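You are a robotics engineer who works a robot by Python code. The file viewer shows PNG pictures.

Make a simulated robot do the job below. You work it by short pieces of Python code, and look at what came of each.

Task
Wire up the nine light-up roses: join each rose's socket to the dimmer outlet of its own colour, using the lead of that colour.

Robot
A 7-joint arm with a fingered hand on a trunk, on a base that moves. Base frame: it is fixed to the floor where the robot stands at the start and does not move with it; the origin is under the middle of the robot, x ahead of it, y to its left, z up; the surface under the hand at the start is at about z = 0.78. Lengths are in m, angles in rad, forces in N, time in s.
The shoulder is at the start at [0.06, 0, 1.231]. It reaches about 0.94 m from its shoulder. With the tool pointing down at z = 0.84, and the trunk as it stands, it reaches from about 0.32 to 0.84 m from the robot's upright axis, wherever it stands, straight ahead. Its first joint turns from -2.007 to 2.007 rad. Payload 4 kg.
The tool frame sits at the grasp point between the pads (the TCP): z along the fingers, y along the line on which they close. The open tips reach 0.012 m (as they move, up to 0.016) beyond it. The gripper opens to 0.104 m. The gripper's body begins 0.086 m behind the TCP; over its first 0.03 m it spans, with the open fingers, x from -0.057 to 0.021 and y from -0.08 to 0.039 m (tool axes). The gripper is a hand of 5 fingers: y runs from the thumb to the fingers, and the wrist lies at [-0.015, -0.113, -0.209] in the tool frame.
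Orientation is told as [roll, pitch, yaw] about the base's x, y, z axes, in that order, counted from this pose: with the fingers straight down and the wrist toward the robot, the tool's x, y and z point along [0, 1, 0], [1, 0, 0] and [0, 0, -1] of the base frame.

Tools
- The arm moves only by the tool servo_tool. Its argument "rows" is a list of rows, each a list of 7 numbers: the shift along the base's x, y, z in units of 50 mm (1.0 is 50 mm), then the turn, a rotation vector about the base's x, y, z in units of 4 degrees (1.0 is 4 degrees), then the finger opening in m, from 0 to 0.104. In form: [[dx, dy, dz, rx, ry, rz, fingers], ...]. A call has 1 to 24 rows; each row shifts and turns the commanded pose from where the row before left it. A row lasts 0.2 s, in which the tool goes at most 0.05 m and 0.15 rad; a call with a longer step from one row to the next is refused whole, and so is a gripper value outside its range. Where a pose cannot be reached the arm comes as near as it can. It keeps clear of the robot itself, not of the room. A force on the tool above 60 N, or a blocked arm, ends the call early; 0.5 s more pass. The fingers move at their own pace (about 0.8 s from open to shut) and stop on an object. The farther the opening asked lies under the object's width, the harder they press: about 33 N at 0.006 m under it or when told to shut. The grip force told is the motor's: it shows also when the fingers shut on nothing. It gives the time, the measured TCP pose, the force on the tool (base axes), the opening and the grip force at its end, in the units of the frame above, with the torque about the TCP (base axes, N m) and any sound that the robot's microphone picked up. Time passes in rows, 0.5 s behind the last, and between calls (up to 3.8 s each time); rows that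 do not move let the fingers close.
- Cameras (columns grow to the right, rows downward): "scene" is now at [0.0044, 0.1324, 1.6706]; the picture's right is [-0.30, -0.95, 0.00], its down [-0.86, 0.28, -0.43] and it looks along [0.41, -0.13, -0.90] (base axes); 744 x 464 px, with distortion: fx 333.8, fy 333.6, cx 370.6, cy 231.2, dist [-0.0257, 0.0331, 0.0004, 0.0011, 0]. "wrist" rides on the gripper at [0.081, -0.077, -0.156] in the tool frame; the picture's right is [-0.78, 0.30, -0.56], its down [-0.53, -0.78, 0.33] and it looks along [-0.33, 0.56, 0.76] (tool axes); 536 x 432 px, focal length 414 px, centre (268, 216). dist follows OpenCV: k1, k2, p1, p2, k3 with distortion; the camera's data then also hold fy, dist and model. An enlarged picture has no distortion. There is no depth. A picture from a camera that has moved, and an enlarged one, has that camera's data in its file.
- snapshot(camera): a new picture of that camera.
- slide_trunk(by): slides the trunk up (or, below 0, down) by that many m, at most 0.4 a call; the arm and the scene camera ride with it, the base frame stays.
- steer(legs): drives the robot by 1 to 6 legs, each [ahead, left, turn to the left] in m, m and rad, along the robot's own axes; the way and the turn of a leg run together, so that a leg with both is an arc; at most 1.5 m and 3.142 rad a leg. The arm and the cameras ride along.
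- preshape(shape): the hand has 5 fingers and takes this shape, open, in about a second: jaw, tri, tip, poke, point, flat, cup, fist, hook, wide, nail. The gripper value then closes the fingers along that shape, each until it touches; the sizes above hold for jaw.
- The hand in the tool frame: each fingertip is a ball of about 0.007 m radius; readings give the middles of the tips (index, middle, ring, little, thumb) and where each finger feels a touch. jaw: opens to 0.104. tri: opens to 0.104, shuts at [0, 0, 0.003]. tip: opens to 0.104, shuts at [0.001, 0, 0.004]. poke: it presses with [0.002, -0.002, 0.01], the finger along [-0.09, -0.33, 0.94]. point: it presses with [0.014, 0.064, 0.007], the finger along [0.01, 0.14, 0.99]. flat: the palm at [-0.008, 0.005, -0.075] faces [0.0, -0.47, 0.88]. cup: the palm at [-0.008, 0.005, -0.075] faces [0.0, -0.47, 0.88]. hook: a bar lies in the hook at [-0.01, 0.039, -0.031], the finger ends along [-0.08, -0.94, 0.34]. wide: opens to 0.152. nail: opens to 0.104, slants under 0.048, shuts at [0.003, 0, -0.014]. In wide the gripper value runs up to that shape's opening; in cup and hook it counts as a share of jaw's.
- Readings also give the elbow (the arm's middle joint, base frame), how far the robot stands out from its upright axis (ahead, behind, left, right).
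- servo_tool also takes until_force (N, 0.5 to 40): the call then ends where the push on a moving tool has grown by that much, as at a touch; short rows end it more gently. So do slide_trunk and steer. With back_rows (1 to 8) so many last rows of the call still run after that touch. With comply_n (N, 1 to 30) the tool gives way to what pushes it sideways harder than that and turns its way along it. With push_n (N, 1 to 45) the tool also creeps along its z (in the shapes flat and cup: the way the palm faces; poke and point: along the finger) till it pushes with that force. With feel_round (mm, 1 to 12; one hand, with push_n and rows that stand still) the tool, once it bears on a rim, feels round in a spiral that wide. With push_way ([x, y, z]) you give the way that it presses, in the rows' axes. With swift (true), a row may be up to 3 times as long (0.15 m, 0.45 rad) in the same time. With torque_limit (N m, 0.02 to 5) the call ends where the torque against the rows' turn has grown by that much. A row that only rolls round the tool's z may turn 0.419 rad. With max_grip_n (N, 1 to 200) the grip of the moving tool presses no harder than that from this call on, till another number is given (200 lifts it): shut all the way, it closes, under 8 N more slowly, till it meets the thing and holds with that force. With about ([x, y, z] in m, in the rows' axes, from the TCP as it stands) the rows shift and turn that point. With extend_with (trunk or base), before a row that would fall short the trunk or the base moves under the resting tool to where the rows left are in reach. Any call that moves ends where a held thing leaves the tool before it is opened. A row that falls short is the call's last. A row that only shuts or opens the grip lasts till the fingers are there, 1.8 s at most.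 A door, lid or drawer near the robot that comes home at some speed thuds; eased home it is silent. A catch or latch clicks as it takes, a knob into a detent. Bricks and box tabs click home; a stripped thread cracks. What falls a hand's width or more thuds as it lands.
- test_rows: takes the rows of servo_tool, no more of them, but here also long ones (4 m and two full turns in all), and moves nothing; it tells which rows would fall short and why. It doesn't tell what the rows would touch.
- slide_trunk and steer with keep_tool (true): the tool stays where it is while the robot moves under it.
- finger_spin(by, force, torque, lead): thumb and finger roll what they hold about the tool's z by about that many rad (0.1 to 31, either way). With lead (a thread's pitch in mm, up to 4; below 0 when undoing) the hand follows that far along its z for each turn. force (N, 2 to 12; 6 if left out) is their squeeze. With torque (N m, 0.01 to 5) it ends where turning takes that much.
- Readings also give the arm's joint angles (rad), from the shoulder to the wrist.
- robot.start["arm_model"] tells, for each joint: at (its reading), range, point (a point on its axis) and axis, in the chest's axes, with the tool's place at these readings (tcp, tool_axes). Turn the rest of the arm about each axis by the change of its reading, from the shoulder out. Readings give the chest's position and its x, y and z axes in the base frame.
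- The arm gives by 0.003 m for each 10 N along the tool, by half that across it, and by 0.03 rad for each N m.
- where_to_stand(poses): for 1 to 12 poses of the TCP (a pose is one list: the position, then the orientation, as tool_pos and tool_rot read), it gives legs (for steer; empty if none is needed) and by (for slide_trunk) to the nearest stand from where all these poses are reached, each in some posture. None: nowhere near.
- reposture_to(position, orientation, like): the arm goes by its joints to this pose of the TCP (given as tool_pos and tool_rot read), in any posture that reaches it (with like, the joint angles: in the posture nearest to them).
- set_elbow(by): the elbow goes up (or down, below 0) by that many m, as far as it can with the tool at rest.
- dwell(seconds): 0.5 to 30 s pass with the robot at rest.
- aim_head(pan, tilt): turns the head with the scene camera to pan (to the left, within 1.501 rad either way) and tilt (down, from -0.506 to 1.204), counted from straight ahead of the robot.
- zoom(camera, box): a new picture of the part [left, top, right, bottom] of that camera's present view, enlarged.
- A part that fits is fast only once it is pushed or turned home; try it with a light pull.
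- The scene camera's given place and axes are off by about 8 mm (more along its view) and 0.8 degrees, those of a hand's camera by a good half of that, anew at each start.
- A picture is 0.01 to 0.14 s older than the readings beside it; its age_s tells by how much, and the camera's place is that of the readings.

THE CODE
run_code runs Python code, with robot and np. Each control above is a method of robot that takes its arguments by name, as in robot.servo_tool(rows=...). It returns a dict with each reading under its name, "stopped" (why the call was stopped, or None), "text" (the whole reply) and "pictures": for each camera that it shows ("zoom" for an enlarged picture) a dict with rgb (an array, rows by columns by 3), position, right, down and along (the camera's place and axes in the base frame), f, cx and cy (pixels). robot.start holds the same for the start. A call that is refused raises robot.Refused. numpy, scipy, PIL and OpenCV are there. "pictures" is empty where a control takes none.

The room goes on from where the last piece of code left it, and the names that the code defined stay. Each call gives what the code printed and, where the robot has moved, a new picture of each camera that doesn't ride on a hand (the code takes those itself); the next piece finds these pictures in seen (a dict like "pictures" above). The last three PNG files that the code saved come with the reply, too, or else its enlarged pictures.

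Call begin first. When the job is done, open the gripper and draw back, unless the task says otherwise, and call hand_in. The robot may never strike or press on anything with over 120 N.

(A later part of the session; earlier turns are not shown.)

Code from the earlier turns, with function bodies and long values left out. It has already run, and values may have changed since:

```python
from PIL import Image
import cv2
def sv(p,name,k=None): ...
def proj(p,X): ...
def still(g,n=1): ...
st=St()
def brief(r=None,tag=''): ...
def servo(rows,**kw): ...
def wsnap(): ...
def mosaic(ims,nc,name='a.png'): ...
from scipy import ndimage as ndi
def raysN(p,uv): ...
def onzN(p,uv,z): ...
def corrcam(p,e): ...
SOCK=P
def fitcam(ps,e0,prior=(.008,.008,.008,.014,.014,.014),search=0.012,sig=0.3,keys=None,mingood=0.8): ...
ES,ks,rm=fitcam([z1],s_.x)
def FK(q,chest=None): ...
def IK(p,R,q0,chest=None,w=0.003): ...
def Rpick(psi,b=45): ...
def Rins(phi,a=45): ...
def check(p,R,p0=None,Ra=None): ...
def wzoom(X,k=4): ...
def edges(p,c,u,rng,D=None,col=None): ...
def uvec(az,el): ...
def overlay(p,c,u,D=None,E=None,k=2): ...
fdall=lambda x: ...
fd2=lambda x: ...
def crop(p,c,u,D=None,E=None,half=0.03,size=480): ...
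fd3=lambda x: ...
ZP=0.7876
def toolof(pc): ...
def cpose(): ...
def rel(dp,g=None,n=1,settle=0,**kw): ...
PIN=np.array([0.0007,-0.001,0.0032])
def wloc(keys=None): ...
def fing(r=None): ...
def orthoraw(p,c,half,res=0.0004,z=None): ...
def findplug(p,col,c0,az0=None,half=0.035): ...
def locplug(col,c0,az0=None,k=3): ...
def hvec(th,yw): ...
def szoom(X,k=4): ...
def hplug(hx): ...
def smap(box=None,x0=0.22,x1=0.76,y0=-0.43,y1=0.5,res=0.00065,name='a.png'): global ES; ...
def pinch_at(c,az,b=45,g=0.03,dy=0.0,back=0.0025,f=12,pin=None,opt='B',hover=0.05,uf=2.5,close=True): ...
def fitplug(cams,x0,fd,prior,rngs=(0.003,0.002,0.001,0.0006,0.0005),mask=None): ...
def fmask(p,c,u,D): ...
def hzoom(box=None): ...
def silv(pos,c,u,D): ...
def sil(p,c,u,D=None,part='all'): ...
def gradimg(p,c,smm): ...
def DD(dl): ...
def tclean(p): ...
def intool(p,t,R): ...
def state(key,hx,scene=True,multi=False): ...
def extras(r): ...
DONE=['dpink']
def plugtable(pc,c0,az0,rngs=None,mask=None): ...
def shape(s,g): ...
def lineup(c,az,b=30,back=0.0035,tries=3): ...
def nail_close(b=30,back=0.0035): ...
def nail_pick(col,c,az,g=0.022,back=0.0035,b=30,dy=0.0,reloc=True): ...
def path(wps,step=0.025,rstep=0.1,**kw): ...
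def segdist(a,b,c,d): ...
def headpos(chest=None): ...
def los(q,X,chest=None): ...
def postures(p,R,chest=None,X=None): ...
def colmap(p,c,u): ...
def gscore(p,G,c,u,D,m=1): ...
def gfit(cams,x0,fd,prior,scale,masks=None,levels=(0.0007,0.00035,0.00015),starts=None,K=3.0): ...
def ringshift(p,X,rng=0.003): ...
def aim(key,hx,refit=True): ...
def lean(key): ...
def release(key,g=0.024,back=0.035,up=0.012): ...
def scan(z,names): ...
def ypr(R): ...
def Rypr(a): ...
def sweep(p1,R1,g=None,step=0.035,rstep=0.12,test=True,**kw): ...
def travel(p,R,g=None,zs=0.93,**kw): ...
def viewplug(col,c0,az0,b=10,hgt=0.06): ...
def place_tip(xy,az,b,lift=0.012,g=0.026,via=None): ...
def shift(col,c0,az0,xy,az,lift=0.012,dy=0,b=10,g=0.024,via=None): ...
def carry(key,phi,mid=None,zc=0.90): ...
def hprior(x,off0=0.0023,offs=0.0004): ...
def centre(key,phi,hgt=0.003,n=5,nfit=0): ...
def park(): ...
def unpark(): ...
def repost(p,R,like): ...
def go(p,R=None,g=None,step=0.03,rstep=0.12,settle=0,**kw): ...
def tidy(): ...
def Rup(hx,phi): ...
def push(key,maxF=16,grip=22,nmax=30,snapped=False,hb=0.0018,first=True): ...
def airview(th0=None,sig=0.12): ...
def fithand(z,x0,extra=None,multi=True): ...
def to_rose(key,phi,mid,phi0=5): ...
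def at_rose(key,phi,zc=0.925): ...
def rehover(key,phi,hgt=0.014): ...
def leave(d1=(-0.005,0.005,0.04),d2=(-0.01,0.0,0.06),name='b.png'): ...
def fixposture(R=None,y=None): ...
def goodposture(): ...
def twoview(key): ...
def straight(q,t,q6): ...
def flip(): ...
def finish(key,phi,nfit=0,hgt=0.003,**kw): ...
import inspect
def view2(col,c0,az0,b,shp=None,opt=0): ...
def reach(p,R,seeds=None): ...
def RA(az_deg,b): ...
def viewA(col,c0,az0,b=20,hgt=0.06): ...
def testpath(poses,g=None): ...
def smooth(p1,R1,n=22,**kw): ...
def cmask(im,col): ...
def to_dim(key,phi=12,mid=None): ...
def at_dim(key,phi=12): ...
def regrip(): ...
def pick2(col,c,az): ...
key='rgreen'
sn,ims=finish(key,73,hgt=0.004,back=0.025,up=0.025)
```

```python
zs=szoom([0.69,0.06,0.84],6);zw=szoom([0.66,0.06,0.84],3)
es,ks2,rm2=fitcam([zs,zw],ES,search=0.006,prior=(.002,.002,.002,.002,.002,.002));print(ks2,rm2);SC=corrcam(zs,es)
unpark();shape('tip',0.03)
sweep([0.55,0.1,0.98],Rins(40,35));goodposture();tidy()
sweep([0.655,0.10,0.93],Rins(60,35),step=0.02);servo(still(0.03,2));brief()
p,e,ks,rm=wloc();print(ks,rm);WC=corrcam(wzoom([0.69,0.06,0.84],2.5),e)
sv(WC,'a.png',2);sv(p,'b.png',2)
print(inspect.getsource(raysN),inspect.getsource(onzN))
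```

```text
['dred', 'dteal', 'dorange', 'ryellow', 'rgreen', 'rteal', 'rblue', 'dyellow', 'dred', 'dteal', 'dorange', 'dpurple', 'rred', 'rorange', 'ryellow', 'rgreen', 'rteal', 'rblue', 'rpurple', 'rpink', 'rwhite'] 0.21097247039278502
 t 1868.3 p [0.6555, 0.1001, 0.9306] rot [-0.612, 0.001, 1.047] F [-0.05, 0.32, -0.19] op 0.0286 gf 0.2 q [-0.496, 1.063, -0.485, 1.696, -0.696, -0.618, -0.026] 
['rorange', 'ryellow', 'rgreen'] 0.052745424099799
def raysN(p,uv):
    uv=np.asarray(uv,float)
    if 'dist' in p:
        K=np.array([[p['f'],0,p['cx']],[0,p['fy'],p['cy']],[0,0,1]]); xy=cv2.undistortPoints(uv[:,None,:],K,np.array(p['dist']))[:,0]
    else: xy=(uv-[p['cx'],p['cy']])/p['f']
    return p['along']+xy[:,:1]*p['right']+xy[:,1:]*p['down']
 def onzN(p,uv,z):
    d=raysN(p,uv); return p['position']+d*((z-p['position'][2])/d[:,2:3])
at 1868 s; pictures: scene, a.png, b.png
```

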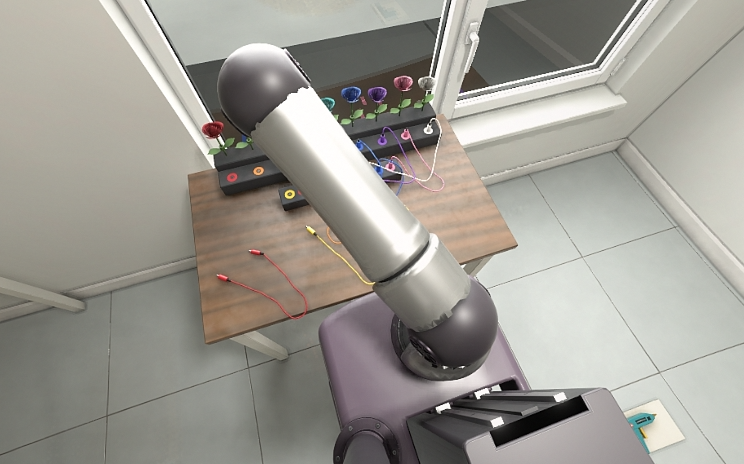

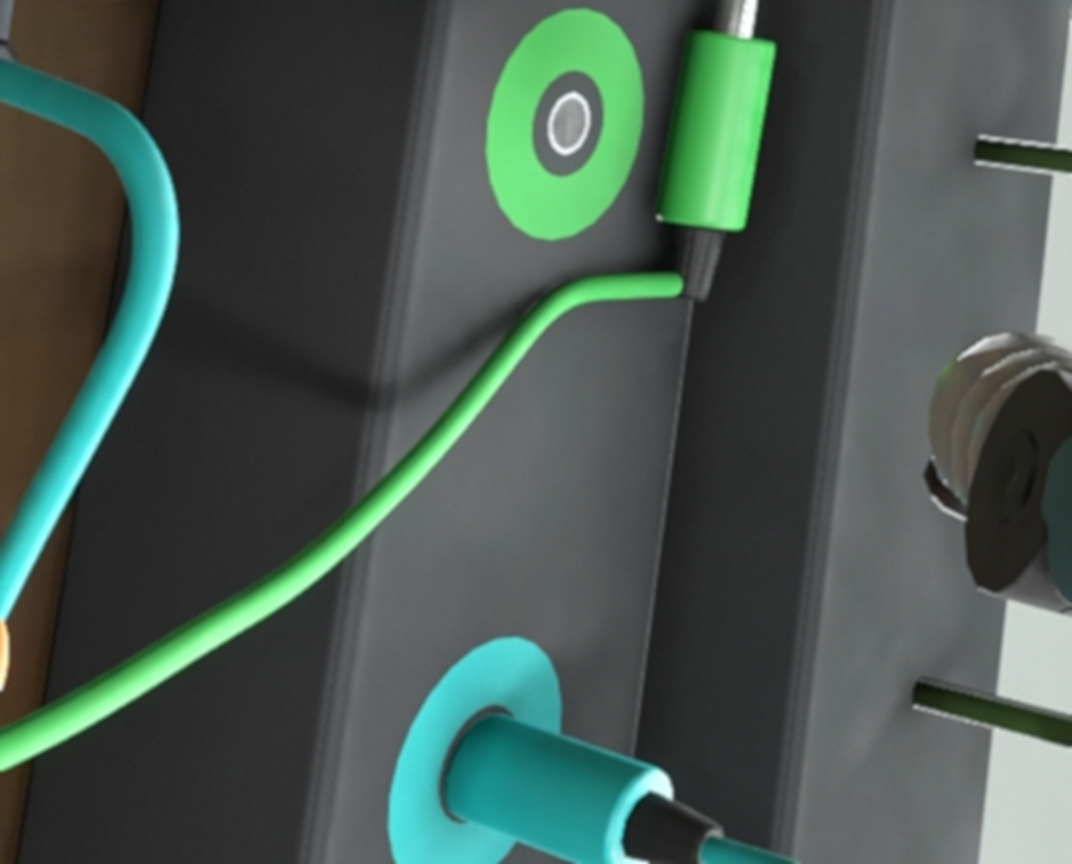

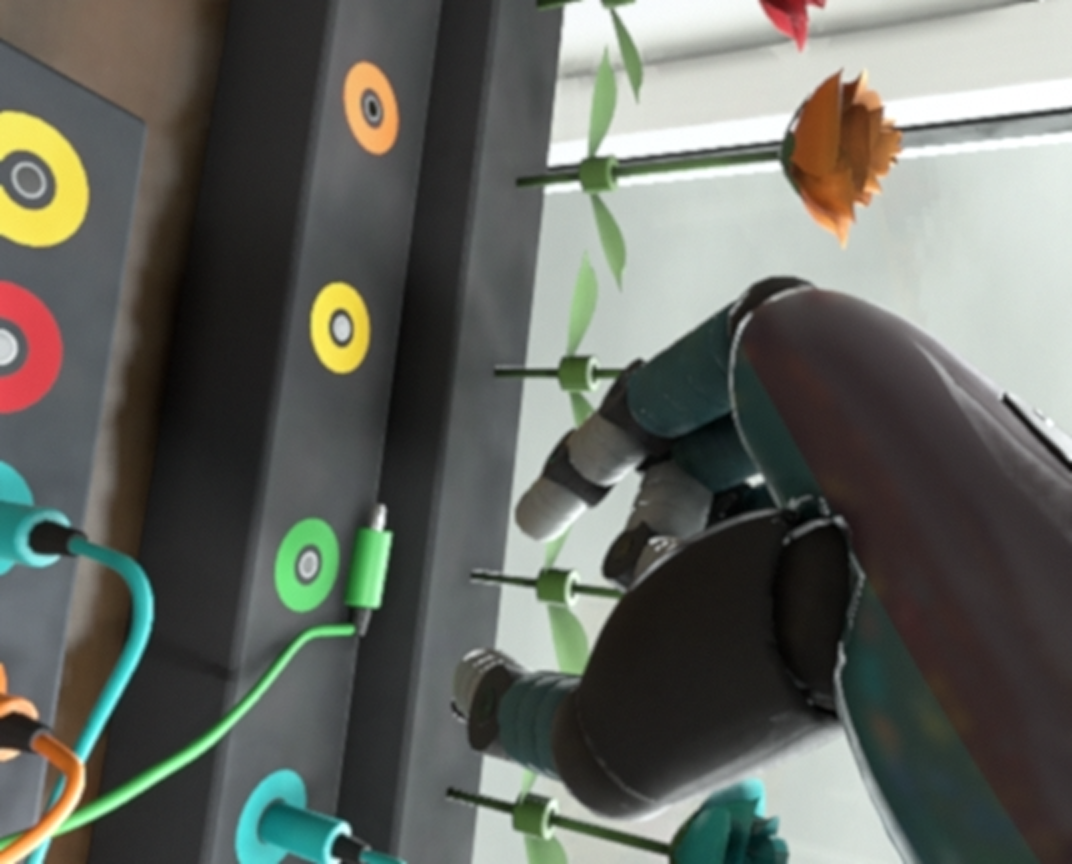

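```python
sweep([0.64,0.10,0.94],Rins(15,40),step=0.02);servo(still(0.03,2));brief()
p,e,ks,rm=wloc();print(ks,rm);WC2=corrcam(wzoom([0.68,0.06,0.84],2.5),e)
uv=np.array([(680,284),(600,288),(560,305),(520,345),(470,405),(420,462),(380,503),(340,540),(270,593),(150,672),(50,732)])/2
def gmask(im):
    h=cv2.cvtColor(im,cv2.COLOR_RGB2HSV).astype(int);return (np.abs(h[...,0]-62)<13)&(h[...,1]>70)&(h[...,2]>60)
D=ndi.distance_transform_edt(gmask(WC2['rgb']));Ds=ndi.distance_transform_edt(gmask(SC['rgb']))
im=WC2['rgb'].copy();CP=[]
for d in raysN(WC,uv):
    zz=np.arange(0.831,0.89,0.0003);P=WC['position']+d*((zz-WC['position'][2])/d[2])[:,None]
    q=proj(WC2,P);v=ndi.map_coordinates(ndi.gaussian_filter(D,1),[q[:,1],q[:,0]],order=1);qs=proj(SC,P);vs=ndi.map_coordinates(ndi.gaussian_filter(Ds,1),[qs[:,1],qs[:,0]],order=1)
    i=np.argmax(np.minimum(v,8)*(0.3+np.minimum(vs,2)));CP.append(P[i]);print(np.round(P[i],4),round(v[i],1),round(vs[i],1));cv2.drawMarker(im,tuple(int(round(a)) for a in q[i]),(255,0,0),cv2.MARKER_CROSS,7,1)
CP=np.array(CP);Image.fromarray(cv2.resize(im,None,fx=2,fy=2)).save('a.png')
```

```text
t 1871.5 p [0.6415, 0.0977, 0.9406] rot [-0.699, -0.006, 0.264] F [0.02, -0.03, -0.09] op 0.0286 gf 0.2 q [-1.031, 1.323, -0.927, 1.595, 0.255, 0.047, 0.115] 
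['dorange', 'ryellow', 'rgreen', 'rteal', 'rblue'] 0.028376305746977724
[0.7172 0.0754 0.8397] 1.9 0.8
[0.7069 0.0748 0.8346] 5.1 3.1
[0.7005 0.0728 0.8337] 4.4 2.1
[0.6886 0.0694 0.8382] 4.0 1.8
[0.6762 0.0642 0.8427] 3.9 1.6
[0.6657 0.0597 0.846 ] 3.4 1.5
[0.6586 0.0566 0.8478] 4.3 1.3
[0.6517 0.0542 0.8496] 4.7 1.6
[0.6407 0.0514 0.8523] 5.4 2.0
[0.6246 0.0481 0.8556] 6.1 1.3
[0.6355 0.0347 0.831 ] 0.0 0.0
at 1871 s; pictures: scene, a.png
```

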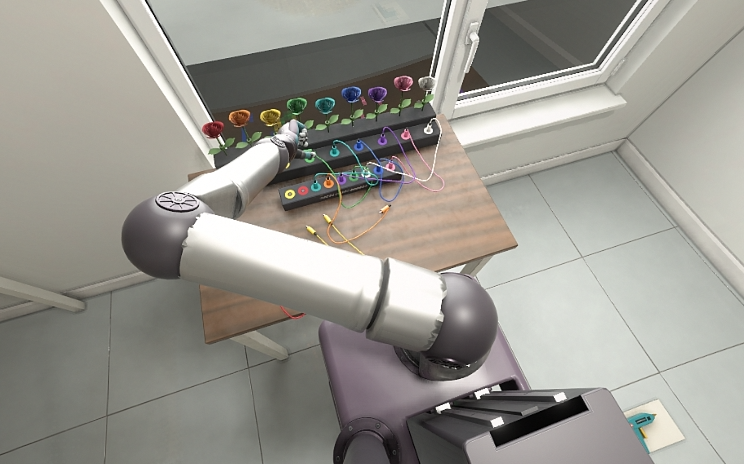

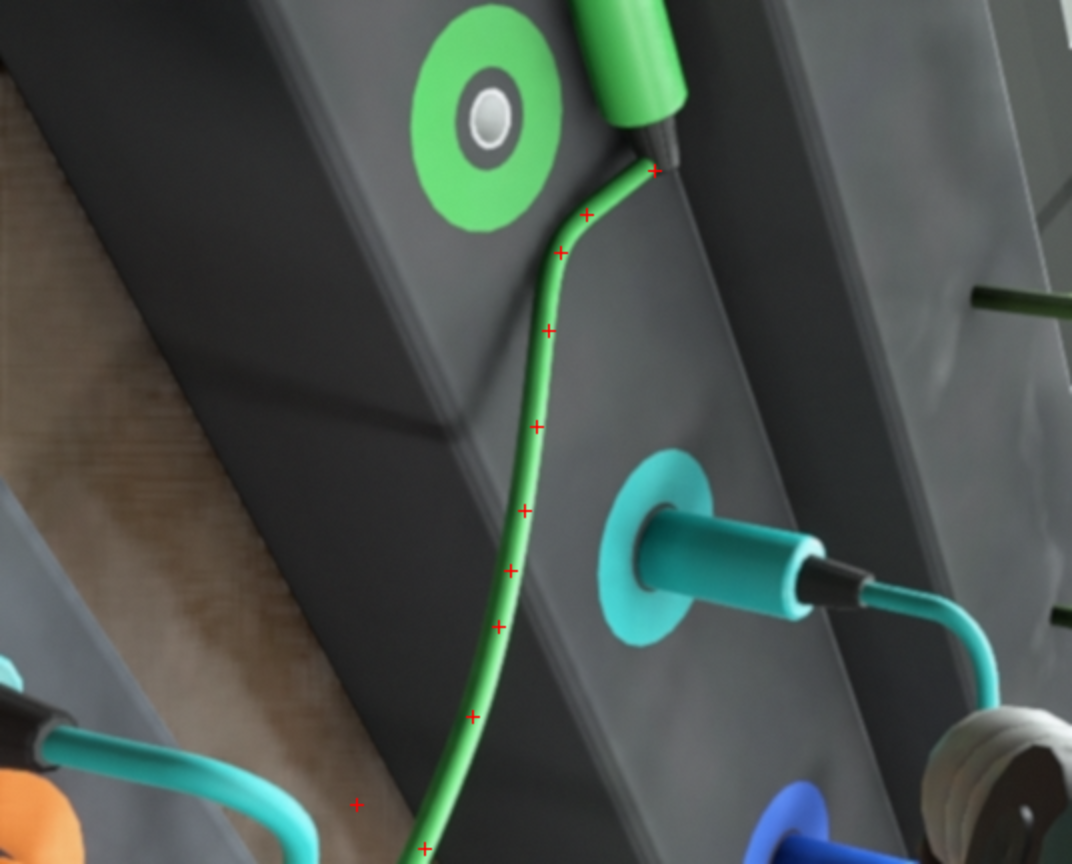

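```python
Q=np.array([0.679,0.0654,0.8417]);Rc=Rins(85,30);PC=np.array([0.0005,-0.001,0.0030])
sweep([0.65,0.075,0.93],Rc,g=0.02,step=0.02);brief();tidy()
sweep(Q-Rc@PC-0.03*Rc[:,2],Rc,step=0.01,until_force=3);servo(still(0.02,2))
p,e,ks,rm=wloc();t,R=toolof(corrcam(p,e));print(ks,(t+R@PC-Q)*1000)
rel(Q-(t+R@PC),n=6,until_force=3,settle=0);servo(still(0.02,2))
p,e,ks,rm=wloc();t,R=toolof(corrcam(p,e));print(ks,(t+R@PC-Q)*1000);fing();brief()
z=hzoom();zc=corrcam(z,e);im=z['rgb'].copy()
for a in proj(zc,CP[:10]): cv2.drawMarker(im,(int(a[0]),int(a[1])),(255,0,0),cv2.MARKER_CROSS,9,1)
a=proj(zc,t+R@PC);cv2.drawMarker(im,(int(a[0]),int(a[1])),(0,255,255),cv2.MARKER_TILTED_CROSS,11,1)
mosaic([im,p['rgb']],2,'a.png')
```

```text
t 1874.3 p [0.6493, 0.0757, 0.9279] rot [-0.519, 0.004, 1.482] F [0.2, -0.5, -0.4] op 0.019 gf 0.0 q [-0.236, 1.079, -0.419, 1.552, -1.36, -0.892, 0.108] 
['dyellow', 'dred', 'dteal', 'dorange', 'rred', 'rorange', 'ryellow', 'rgreen'] [-15.938    2.7975  25.5567]
['dred', 'dteal', 'rorange', 'ryellow'] [-0.2528 -1.0467 -1.3576]
op 0.019 gf 0.1 idx [-0.0002, 0.0169, 0.0041] th [-0.0005, -0.0184, 0.0027] touch None
 t 1879.7 p [0.6782, 0.0658, 0.8432] rot [-0.521, -0.004, 1.486] F [0.13, -0.3, 0.08] op 0.019 gf 0.1 q [-0.162, 1.326, -0.375, 1.316, -1.312, -0.887, 0.075]
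at 1880 s; pictures: scene, a.png
```

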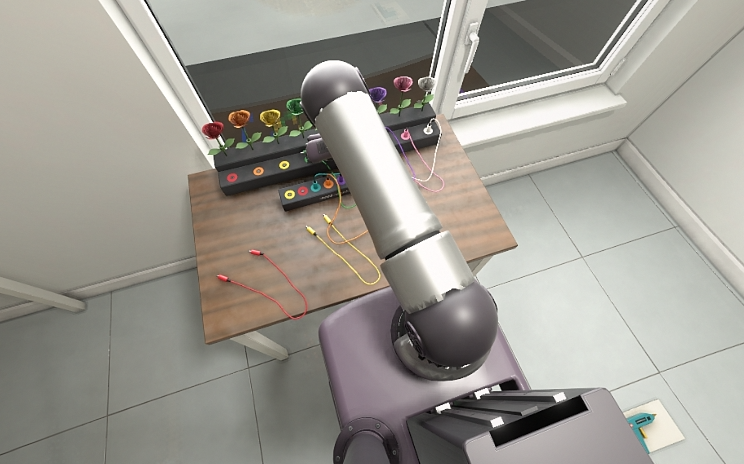

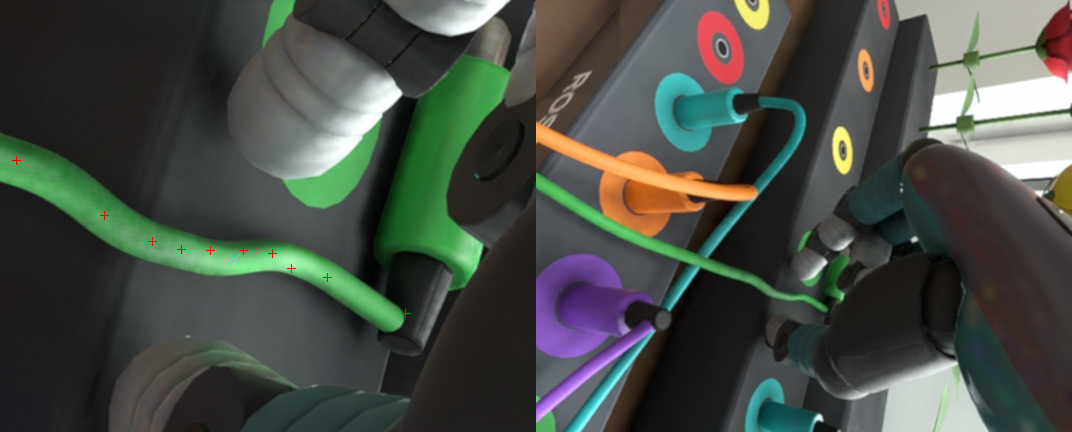

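```python
servo(still(0,1),max_grip_n=8);servo(still(0,3));fing();i0=hzoom()['rgb']
r=rel([-0.004,0,0.02],n=5,until_force=3);fing();brief();i1=hzoom()['rgb']
mosaic([i0,i1,wsnap()[0]['rgb']],3,'a.png')
```

```text
op 0.0 gf 3.9 idx [0.0007, 0.0056, 0.0046] th [-0.0002, -0.0066, 0.0033] touch None
op 0.0 gf 5.9 idx [0.0007, 0.0056, 0.0046] th [0.0015, -0.0059, 0.0036] touch None
 t 1883.6 p [0.6746, 0.0663, 0.8633] rot [-0.521, -0.004, 1.486] F [-0.2, -1.1, -0.6] op 0.0 gf 5.9 q [-0.173, 1.272, -0.386, 1.36, -1.33, -0.894, 0.091]
at 1884 s; pictures: scene, a.png
```

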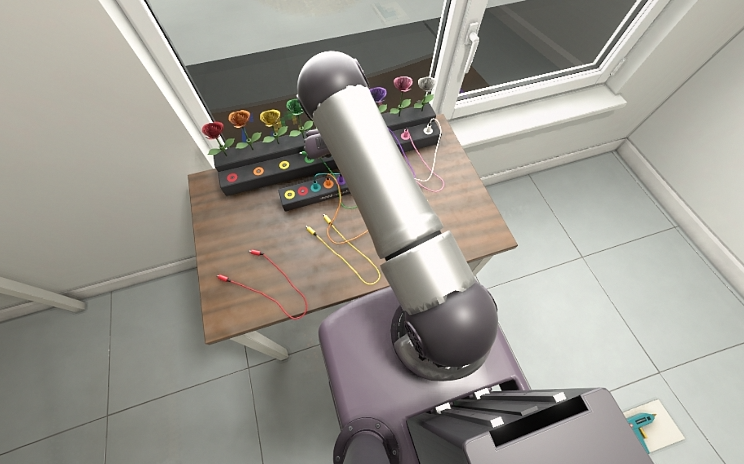

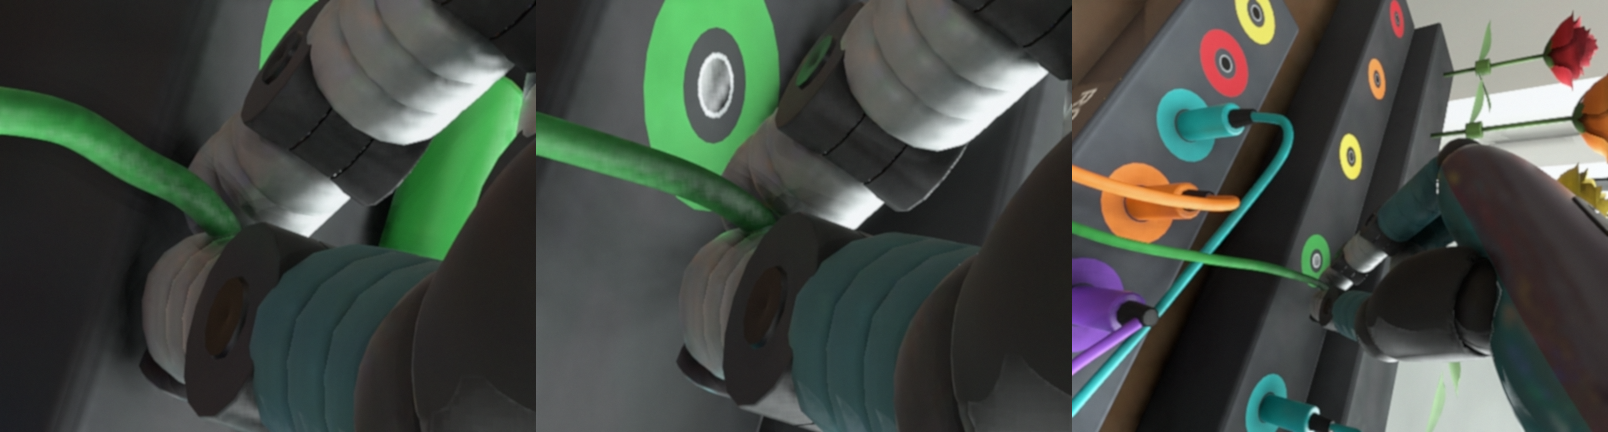

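```python
rel([0.004,0,-0.02],n=5,until_force=3);servo(still(0.016,4))
rel([0.0008,0,0.0028],settle=2)
p,e,ks,rm=wloc();t,R=toolof(corrcam(p,e));print(ks,(t+R@PC-Q)*1000)
z=hzoom();zc=corrcam(z,e);im=z['rgb'].copy()
for a in proj(zc,CP[:10]): cv2.drawMarker(im,(int(a[0]),int(a[1])),(255,0,0),cv2.MARKER_CROSS,9,1)
a=proj(zc,t+R@PC);cv2.drawMarker(im,(int(a[0]),int(a[1])),(0,255,255),cv2.MARKER_TILTED_CROSS,11,1)
servo(still(0,1),max_grip_n=6);servo(still(0,3));fing();i0=hzoom()['rgb']
mosaic([im,i0,wsnap()[0]['rgb']],3,'a.png')
```

```text
['dred', 'dteal', 'rorange', 'ryellow'] [ 1.4771 -0.8373  3.4136]
op 0.0 gf 6.2 idx [0.0004, 0.0056, 0.0039] th [-0.0008, -0.0052, 0.0029] touch None
at 1891 s; pictures: scene, a.png
```

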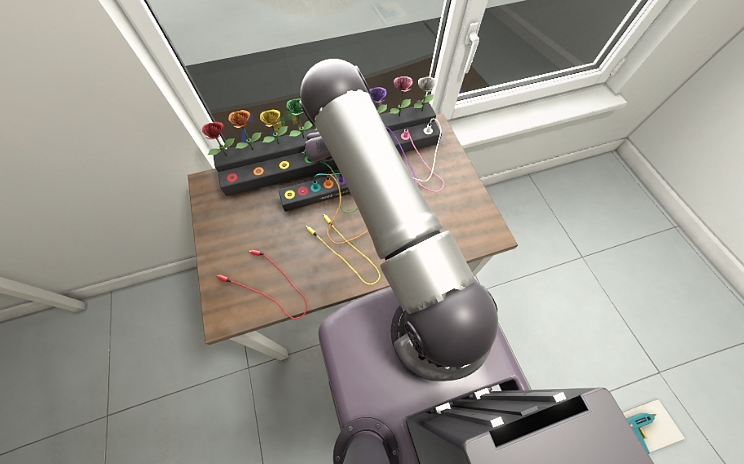

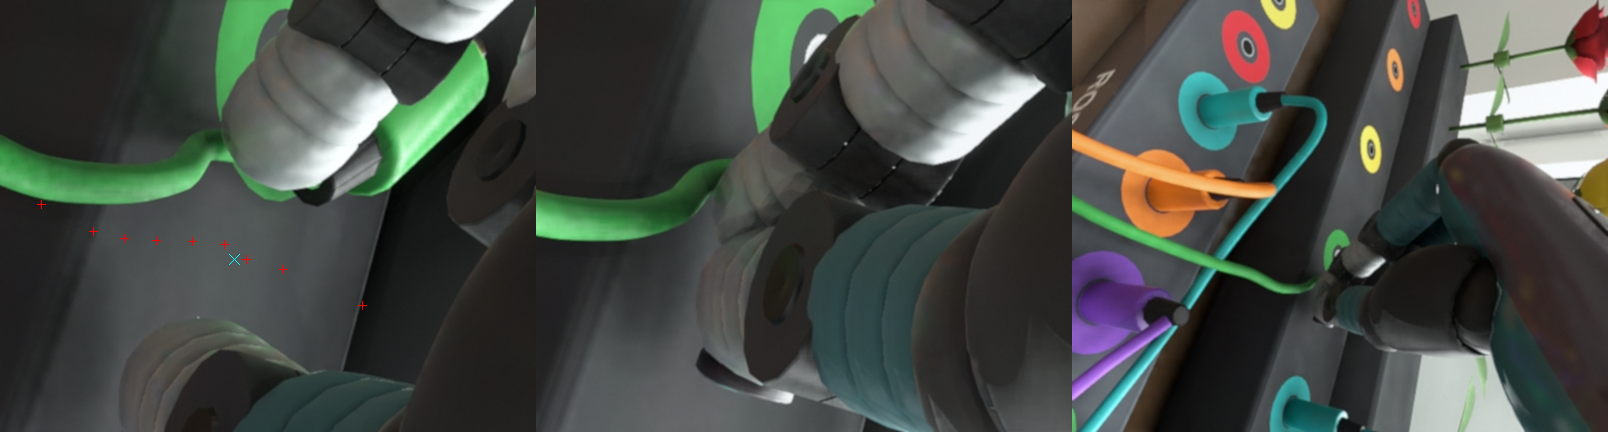

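```python
servo(still(0.012,3));rel([-0.01,0,0.03],n=5,until_force=3)
sweep([0.655,0.10,0.93],Rins(60,35),step=0.02);servo(still(0.03,3));brief()
p,e,ks,rm=wloc();print(ks,rm);WC=corrcam(wzoom([0.70,0.085,0.84],2.5),e)
ZP0=ZP;ZS=SOCK['rgreen'][2]+0.0068
ZP=ZS
try: c,az,im=locplug('green',[0.715,0.10,ZS],np.radians(60))
finally: ZP=ZP0
mosaic([WC['rgb'],im],2,'a.png')
```

```text
t 1898.2 p [0.6535, 0.1012, 0.929] rot [-0.612, 0.007, 1.049] F [-0.02, -0.17, -0.1] op 0.0288 gf 0.1 q [-0.419, 1.037, -0.379, 1.698, -0.663, -0.572, -0.145] 
['rorange', 'ryellow'] 0.011091787651618532
plug green [0.7139 0.0983 0.8384] az 51.2 inl 35.3 seed [0.7174 0.0999] 39.7 area 415 rings 2
at 1898 s; pictures: scene, a.png
```

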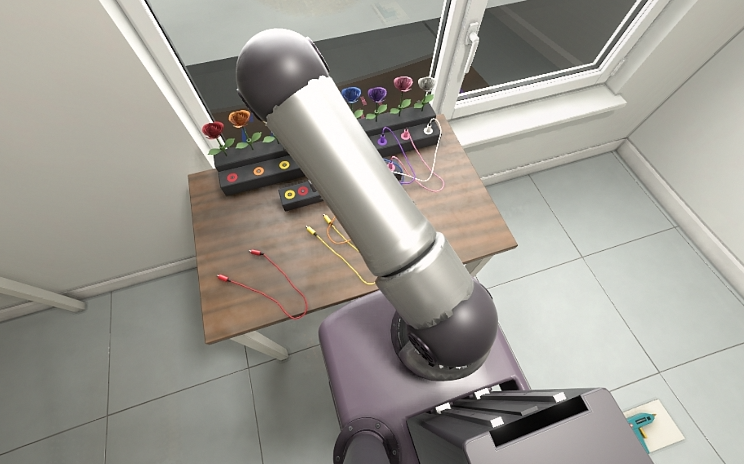

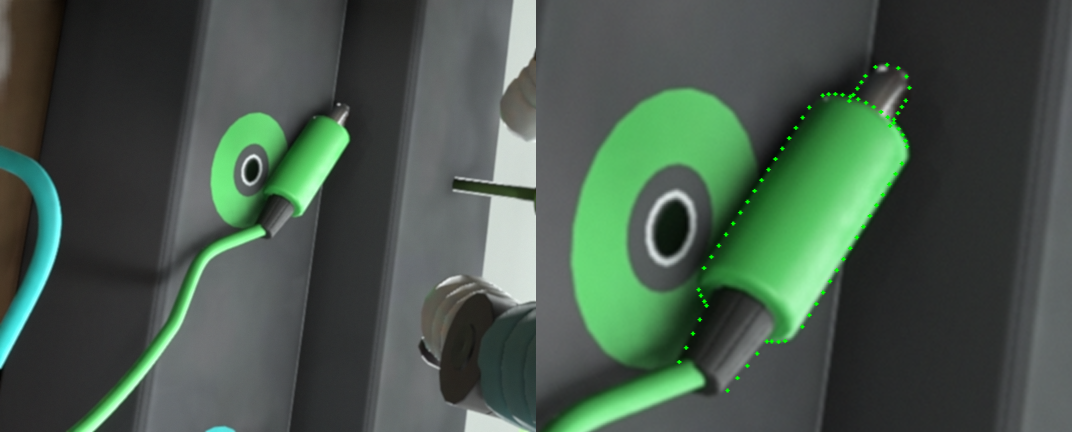

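```python
Rc=RA(30,38);u=uvec(az,0);Q=c-0.003*u
tg=Q-Rc@PIN
sweep(tg-0.05*Rc[:,2],Rc,g=0.02,step=0.015,rstep=0.08,until_force=3);tidy();servo(still(0.02,2));brief()
p,e,ks,rm=wloc();t,R=toolof(corrcam(p,e));print(ks,(t-tg)*1000)
ZP=ZS
try: c,az,im=locplug('green',c,az)
finally: ZP=ZP0
mosaic([im,p['rgb']],2,'a.png');sv(szoom([0.70,0.07,0.88],4),'b.png',1.5)
```

```text
t 1902.7 p [0.6809, 0.0806, 0.8803] rot [-0.663, 0.001, 2.088] F [0.03, 0.52, -0.32] op 0.0184 gf 0.1 q [-0.101, 1.389, -0.454, 1.052, -1.625, -1.297, -0.093] 
['dyellow', 'rorange', 'ryellow'] [-27.5567 -15.0296  39.8774]
plug green [0.7142 0.0975 0.8384] az 49.4 inl 45.0 seed [0.7198 0.1042] 50.4 area 351 rings 3
at 1903 s; pictures: scene, a.png, b.png
```

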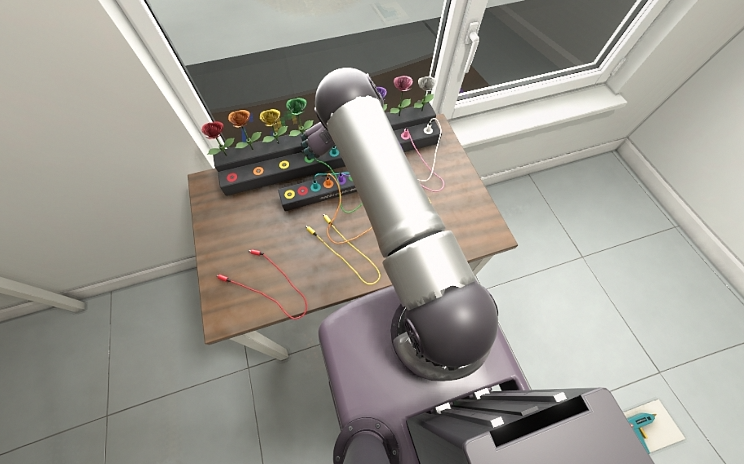

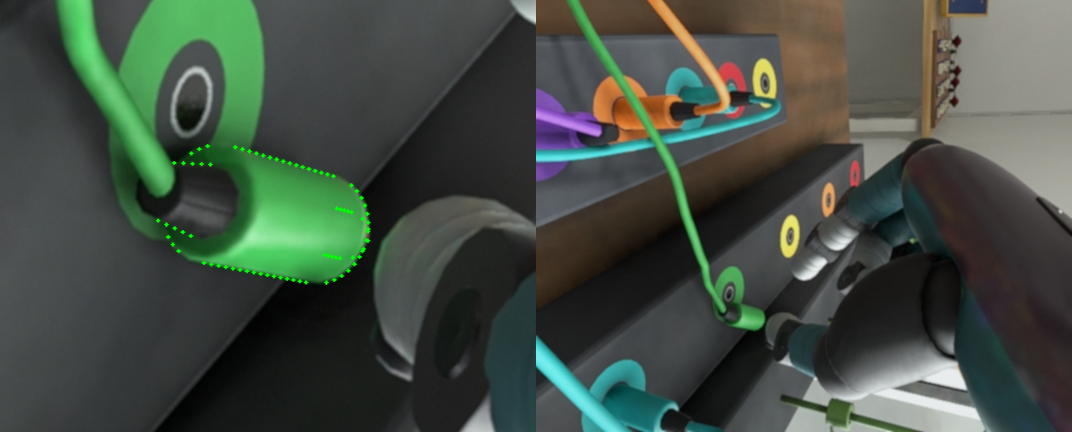

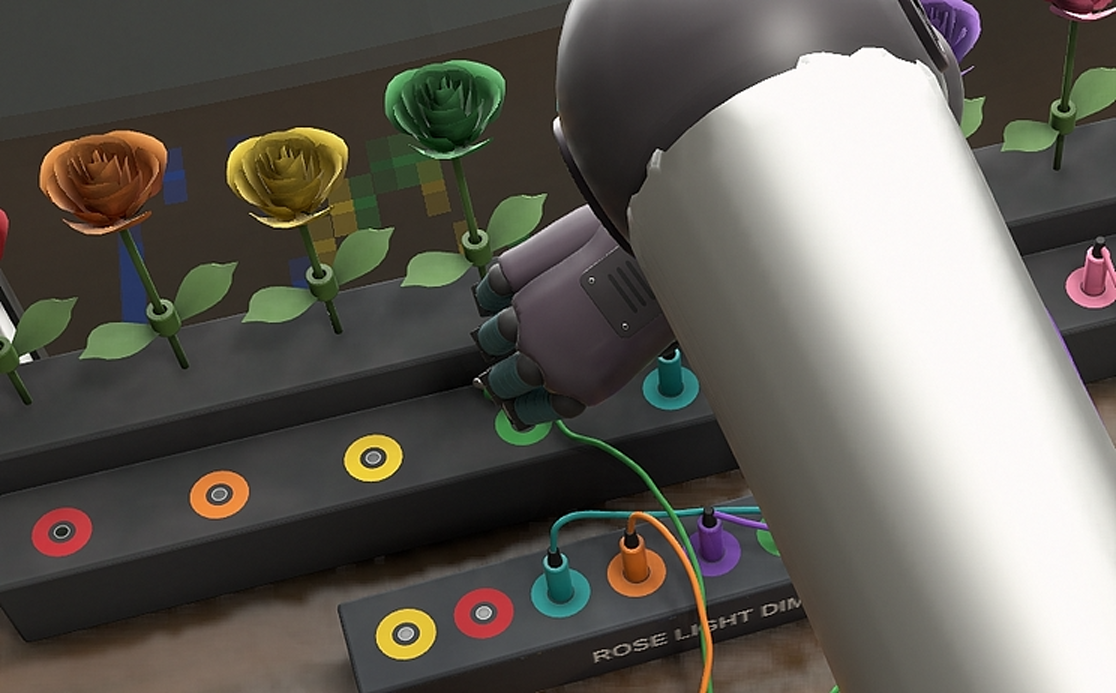

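```python
u=uvec(az,0);Q=c-0.004*u;tg=Q-Rc@PIN
t,R=toolof(corrcam(p,e));r=rel(tg+[-0.003,-0.0015,0.018]-t,n=5,until_force=3);print(r['stopped'])
servo(still(0.02,1));p,e,ks,rm=wloc();t,R=toolof(corrcam(p,e));print(ks,(t-tg)*1000)
rel(tg+[0,0,0.016]-t,settle=1);i0=hzoom()['rgb']
r=rel([0,0,-0.017],n=8,until_force=2.5);p,e,ks,rm=wloc();t,R=toolof(corrcam(p,e));print('down at',(t-tg)*1000,ks);fing();i1=hzoom()['rgb']
if (t-tg)[2]<0.005:
    servo(still(0.0,1),max_grip_n=7);servo(still(0.0,3));fing()
mosaic([i0,i1,hzoom()['rgb'],wsnap()[0]['rgb']],2,'a.png')
```

```text
None
['rred', 'ryellow'] [-2.4104 -1.1139 17.677 ]
down at [-1.4429  0.2417  1.0276] []
op 0.0192 gf 0.1 idx [0.0001, 0.0173, 0.0034] th [-0.0005, -0.0185, 0.0031] touch [[0.0035, 0.0192, 0.0133], None, None, None, [0.0032, -0.0207, 0.0127]]
op 0.0045 gf 6.9 idx [0.0017, 0.0106, 0.0056] th [0.0001, -0.012, 0.0035] touch [[0.0003, 0.0068, 0.0076], None, None, None, [0.0024, -0.0067, 0.004]]
at 1910 s; pictures: scene, a.png
```

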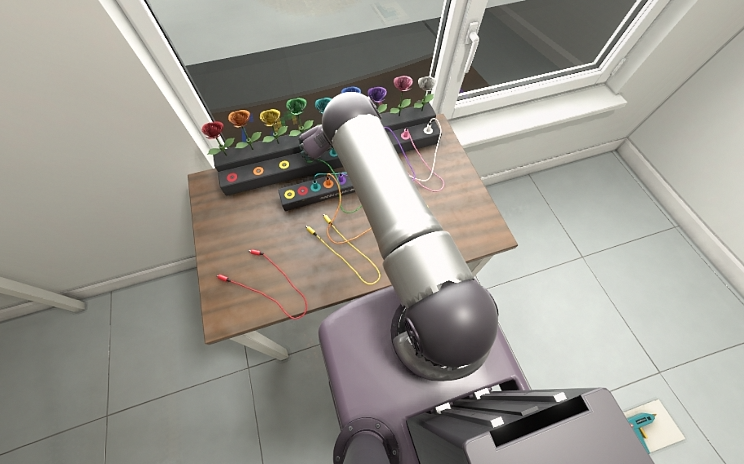

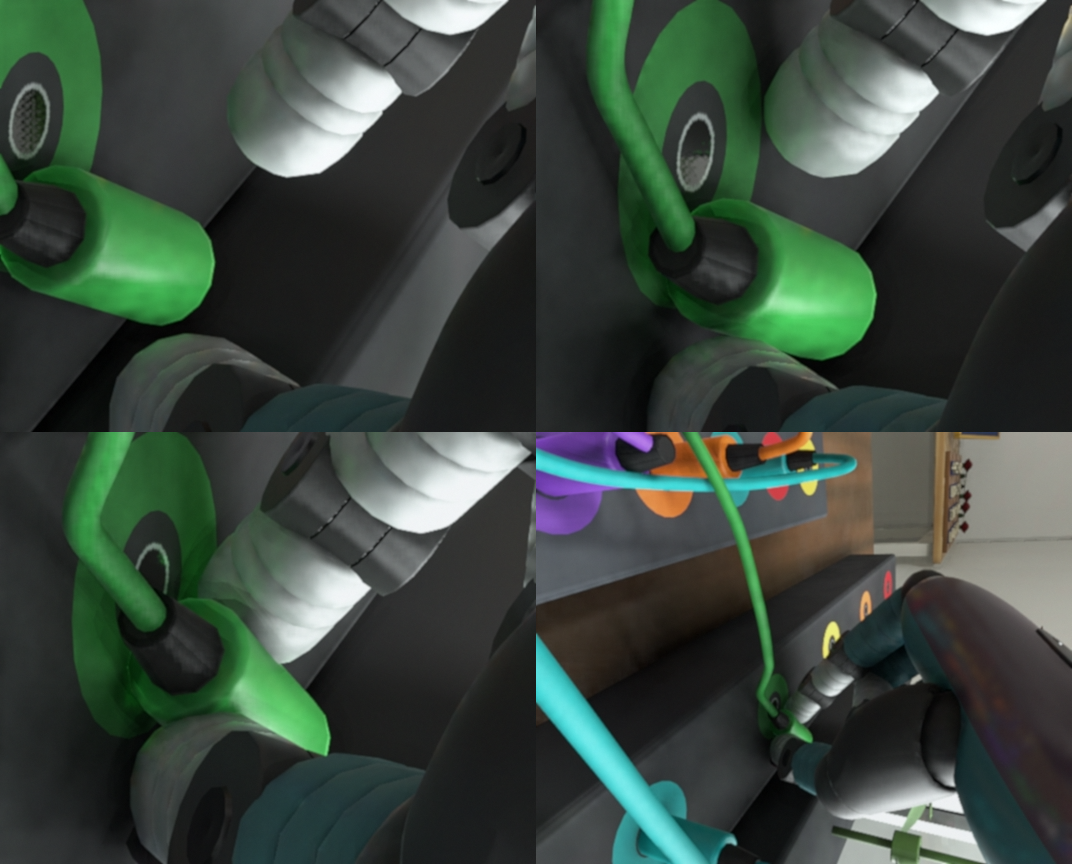

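```python
rel([-0.003,0,0.01],n=3);fing()
Rc=RA(8,38);tg=np.array([0.698,0.135,ZS])-Rc@PIN
sweep(tg+[0,0,0.012],Rc,step=0.008,rstep=0.05,until_force=3);fing();i0=hzoom()['rgb']
r=rel([0,0,-0.014],n=7,until_force=1.5);servo(still(0.022,4));i1=hzoom()['rgb']
rel([-0.012,0,0.035],n=4);servo(still(0.022,3))
ZP=ZS
try: c,az,im=locplug('green',[0.702,0.135,ZS],np.radians(8))
finally: ZP=ZP0
mosaic([i0,i1,im,wsnap()[0]['rgb']],2,'a.png')
```

```text
op 0.0065 gf 3.4 idx [0.0017, 0.0106, 0.0056] th [0.0002, -0.0134, 0.003] touch [[0.0003, 0.005, 0.0058], None, None, None, [0.0028, -0.0069, 0.0043]]
op 0.0067 gf 2.9 idx [0.0017, 0.0106, 0.0056] th [0.0002, -0.0134, 0.003] touch [[0.0009, 0.0054, 0.006], None, None, None, [0.0022, -0.0064, 0.0043]]
plug green [0.7028 0.1345 0.8384] az 26.7 inl 49.5 seed [0.71  0.138] 28.4 area 358 rings 6
at 1919 s; pictures: scene, a.png
```

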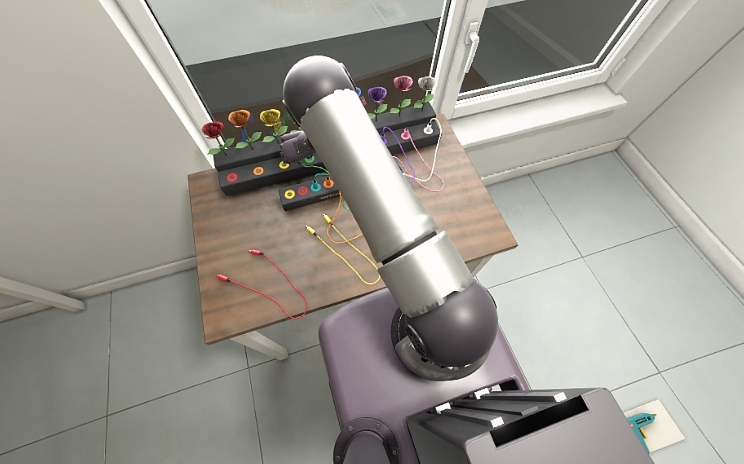

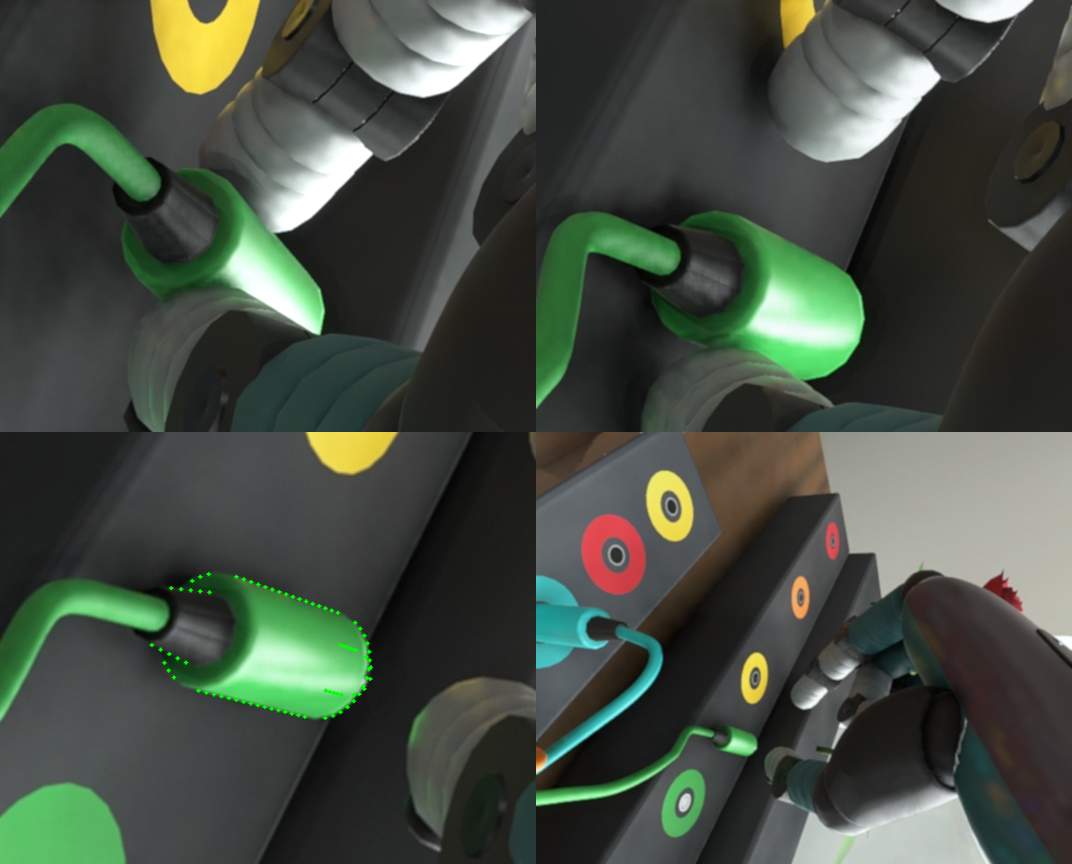

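```python
sweep([0.62,0.13,0.97],RA(8,30),step=0.02);sweep([0.52,0.12,1.0],Rpick(27,30));goodposture();tidy();shape('nail',0.03);brief()
cg,azg=c.copy(),az
sweep([0.63,0.125,0.95],Rpick(27,30),step=0.02,g=0.03)
sweep([0.672,0.138,0.895],Rpick(27,30),step=0.015,until_force=3);servo(still(0.03,2));brief()
ZP=ZS
try: c,az,im=locplug('green',cg,azg)
finally: ZP=ZP0
mosaic([im,wsnap()[0]['rgb']],2,'a.png')
```

```text
t 1931.5 p [0.4395, 0.1211, 1.0196] rot [0.519, -0.007, -1.1] F [0.7, -0.2, -0.4] op 0.0222 gf 0.1 q [-0.611, 0.548, 0.044, 2.313, 1.443, -0.757, 0.363] 
 t 1934.6 p [0.4395, 0.121, 1.0195] rot [0.52, -0.005, -1.1] F [0.05, 0.19, 0.0] op 0.0306 gf 0.1 q [-0.611, 0.548, 0.044, 2.313, 1.443, -0.757, 0.365] 
 t 1941.0 p [0.6735, 0.1382, 0.8962] rot [0.524, 0.001, -1.1] F [-0.14, 0.19, -0.22] op 0.0306 gf 0.0 q [-0.4, 1.148, -0.019, 1.48, 1.489, -0.59, 0.026] 
plug green [0.7024 0.1349 0.8384] az 26.7 inl 46.0 seed [0.7038 0.1341] 27.1 area 331 rings 3
at 1941 s; pictures: scene, a.png
```

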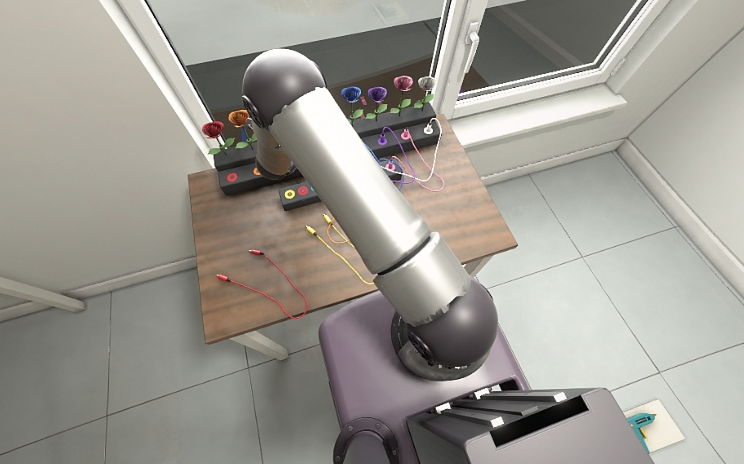

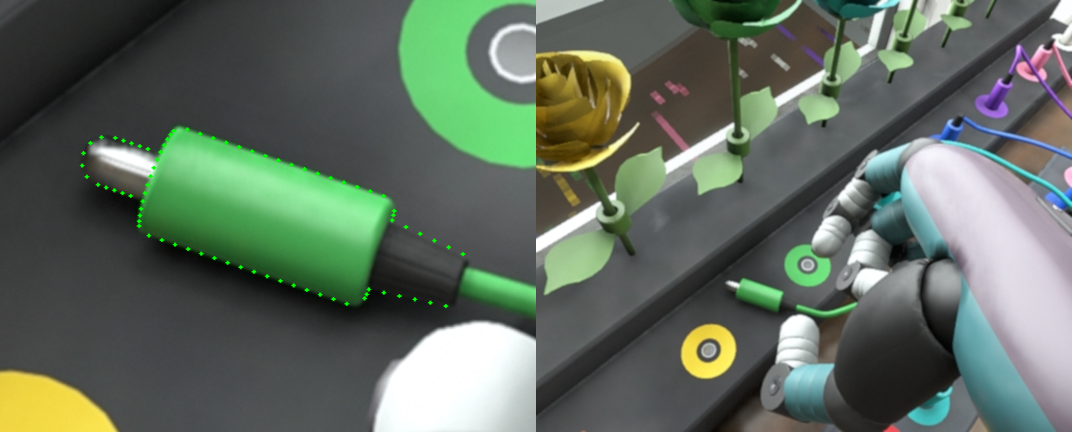

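```python
ZP=ZS
try: ok,ims=pick2('green',c,az)
finally: ZP=ZP0
mosaic(ims+[wsnap()[0]['rgb']],3,'a.png')
```

```text
down at [ 0.9048 -0.2321 -0.4132] ['ryellow']
op 0.0202 gf 0.2 idx [0.0033, 0.0175, -0.0134] th [0.0029, -0.0182, -0.0144] touch None
lineup: along -1.7 left -5.1 yaw -10.3 score 49.9
lineup: along -2.7 left -4.9 yaw -13.6 score 45.1
lineup: along -3.6 left -4.1 yaw -11.0 score 52.7
False
 t 1953.6 p [0.7017, 0.1259, 0.8255] rot [0.522, -0.001, -1.518] F [0.0, 0.4, 0.8] op 0.021 gf 0.1 q [-0.351, 1.456, 0.131, 1.014, 1.845, -0.942, -0.122] STOP stopped in row 3: the force on the tool changed by as much as was asked; the commanded pose now lies on the row's line, as far along as the tool got
at 1954 s; pictures: scene, a.png
```

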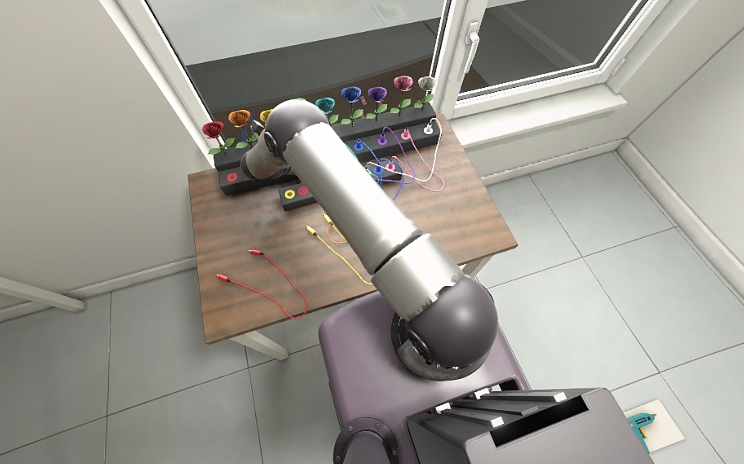

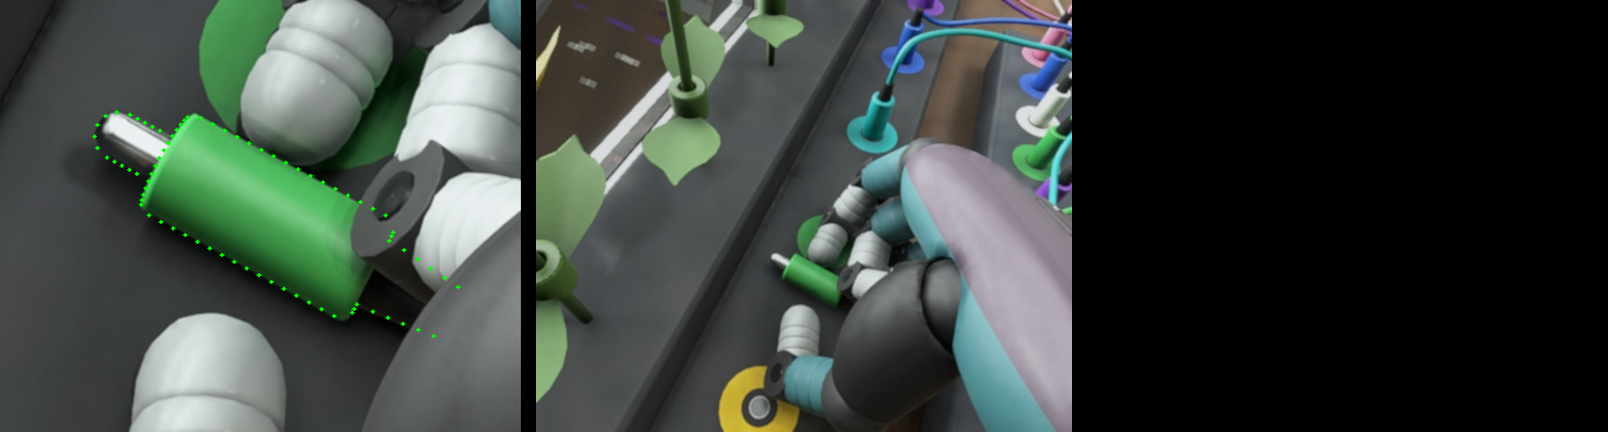

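```python
rel([0,0,0.0015]);rel([-0.0035,-0.001,0],n=2);rel([0,0,-0.004],n=2,until_force=2)
i0=hzoom()['rgb']
ok,im=nail_close(30,0.003);print(ok);brief()
mosaic([i0,im,wsnap()[0]['rgb']],3,'a.png')
```

```text
op 0.0055 gf 6.0 idx [0.003, 0.0085, -0.0125] th [0.0014, -0.0127, -0.0148] touch [[0.003, 0.0044, -0.0127], None, None, None, [0.0019, -0.0068, -0.0142]]
inhand c [  0.1  -1.  -12.5] th 28.7 yw -1.3 dl 0.13 tip [19.6 -1.5 -1.9] score 43.6 prior [ 0.5 -0.8 -0.2 -1.2  0.9]
True
 t 1961.2 p [0.6988, 0.1238, 0.8484] rot [0.524, -0.001, -1.517] F [0.1, 0.2, 0.4] op 0.0055 gf 6.0 q [-0.344, 1.389, 0.14, 1.084, 1.838, -0.949, -0.115]
at 1965 s; pictures: scene, a.png
```

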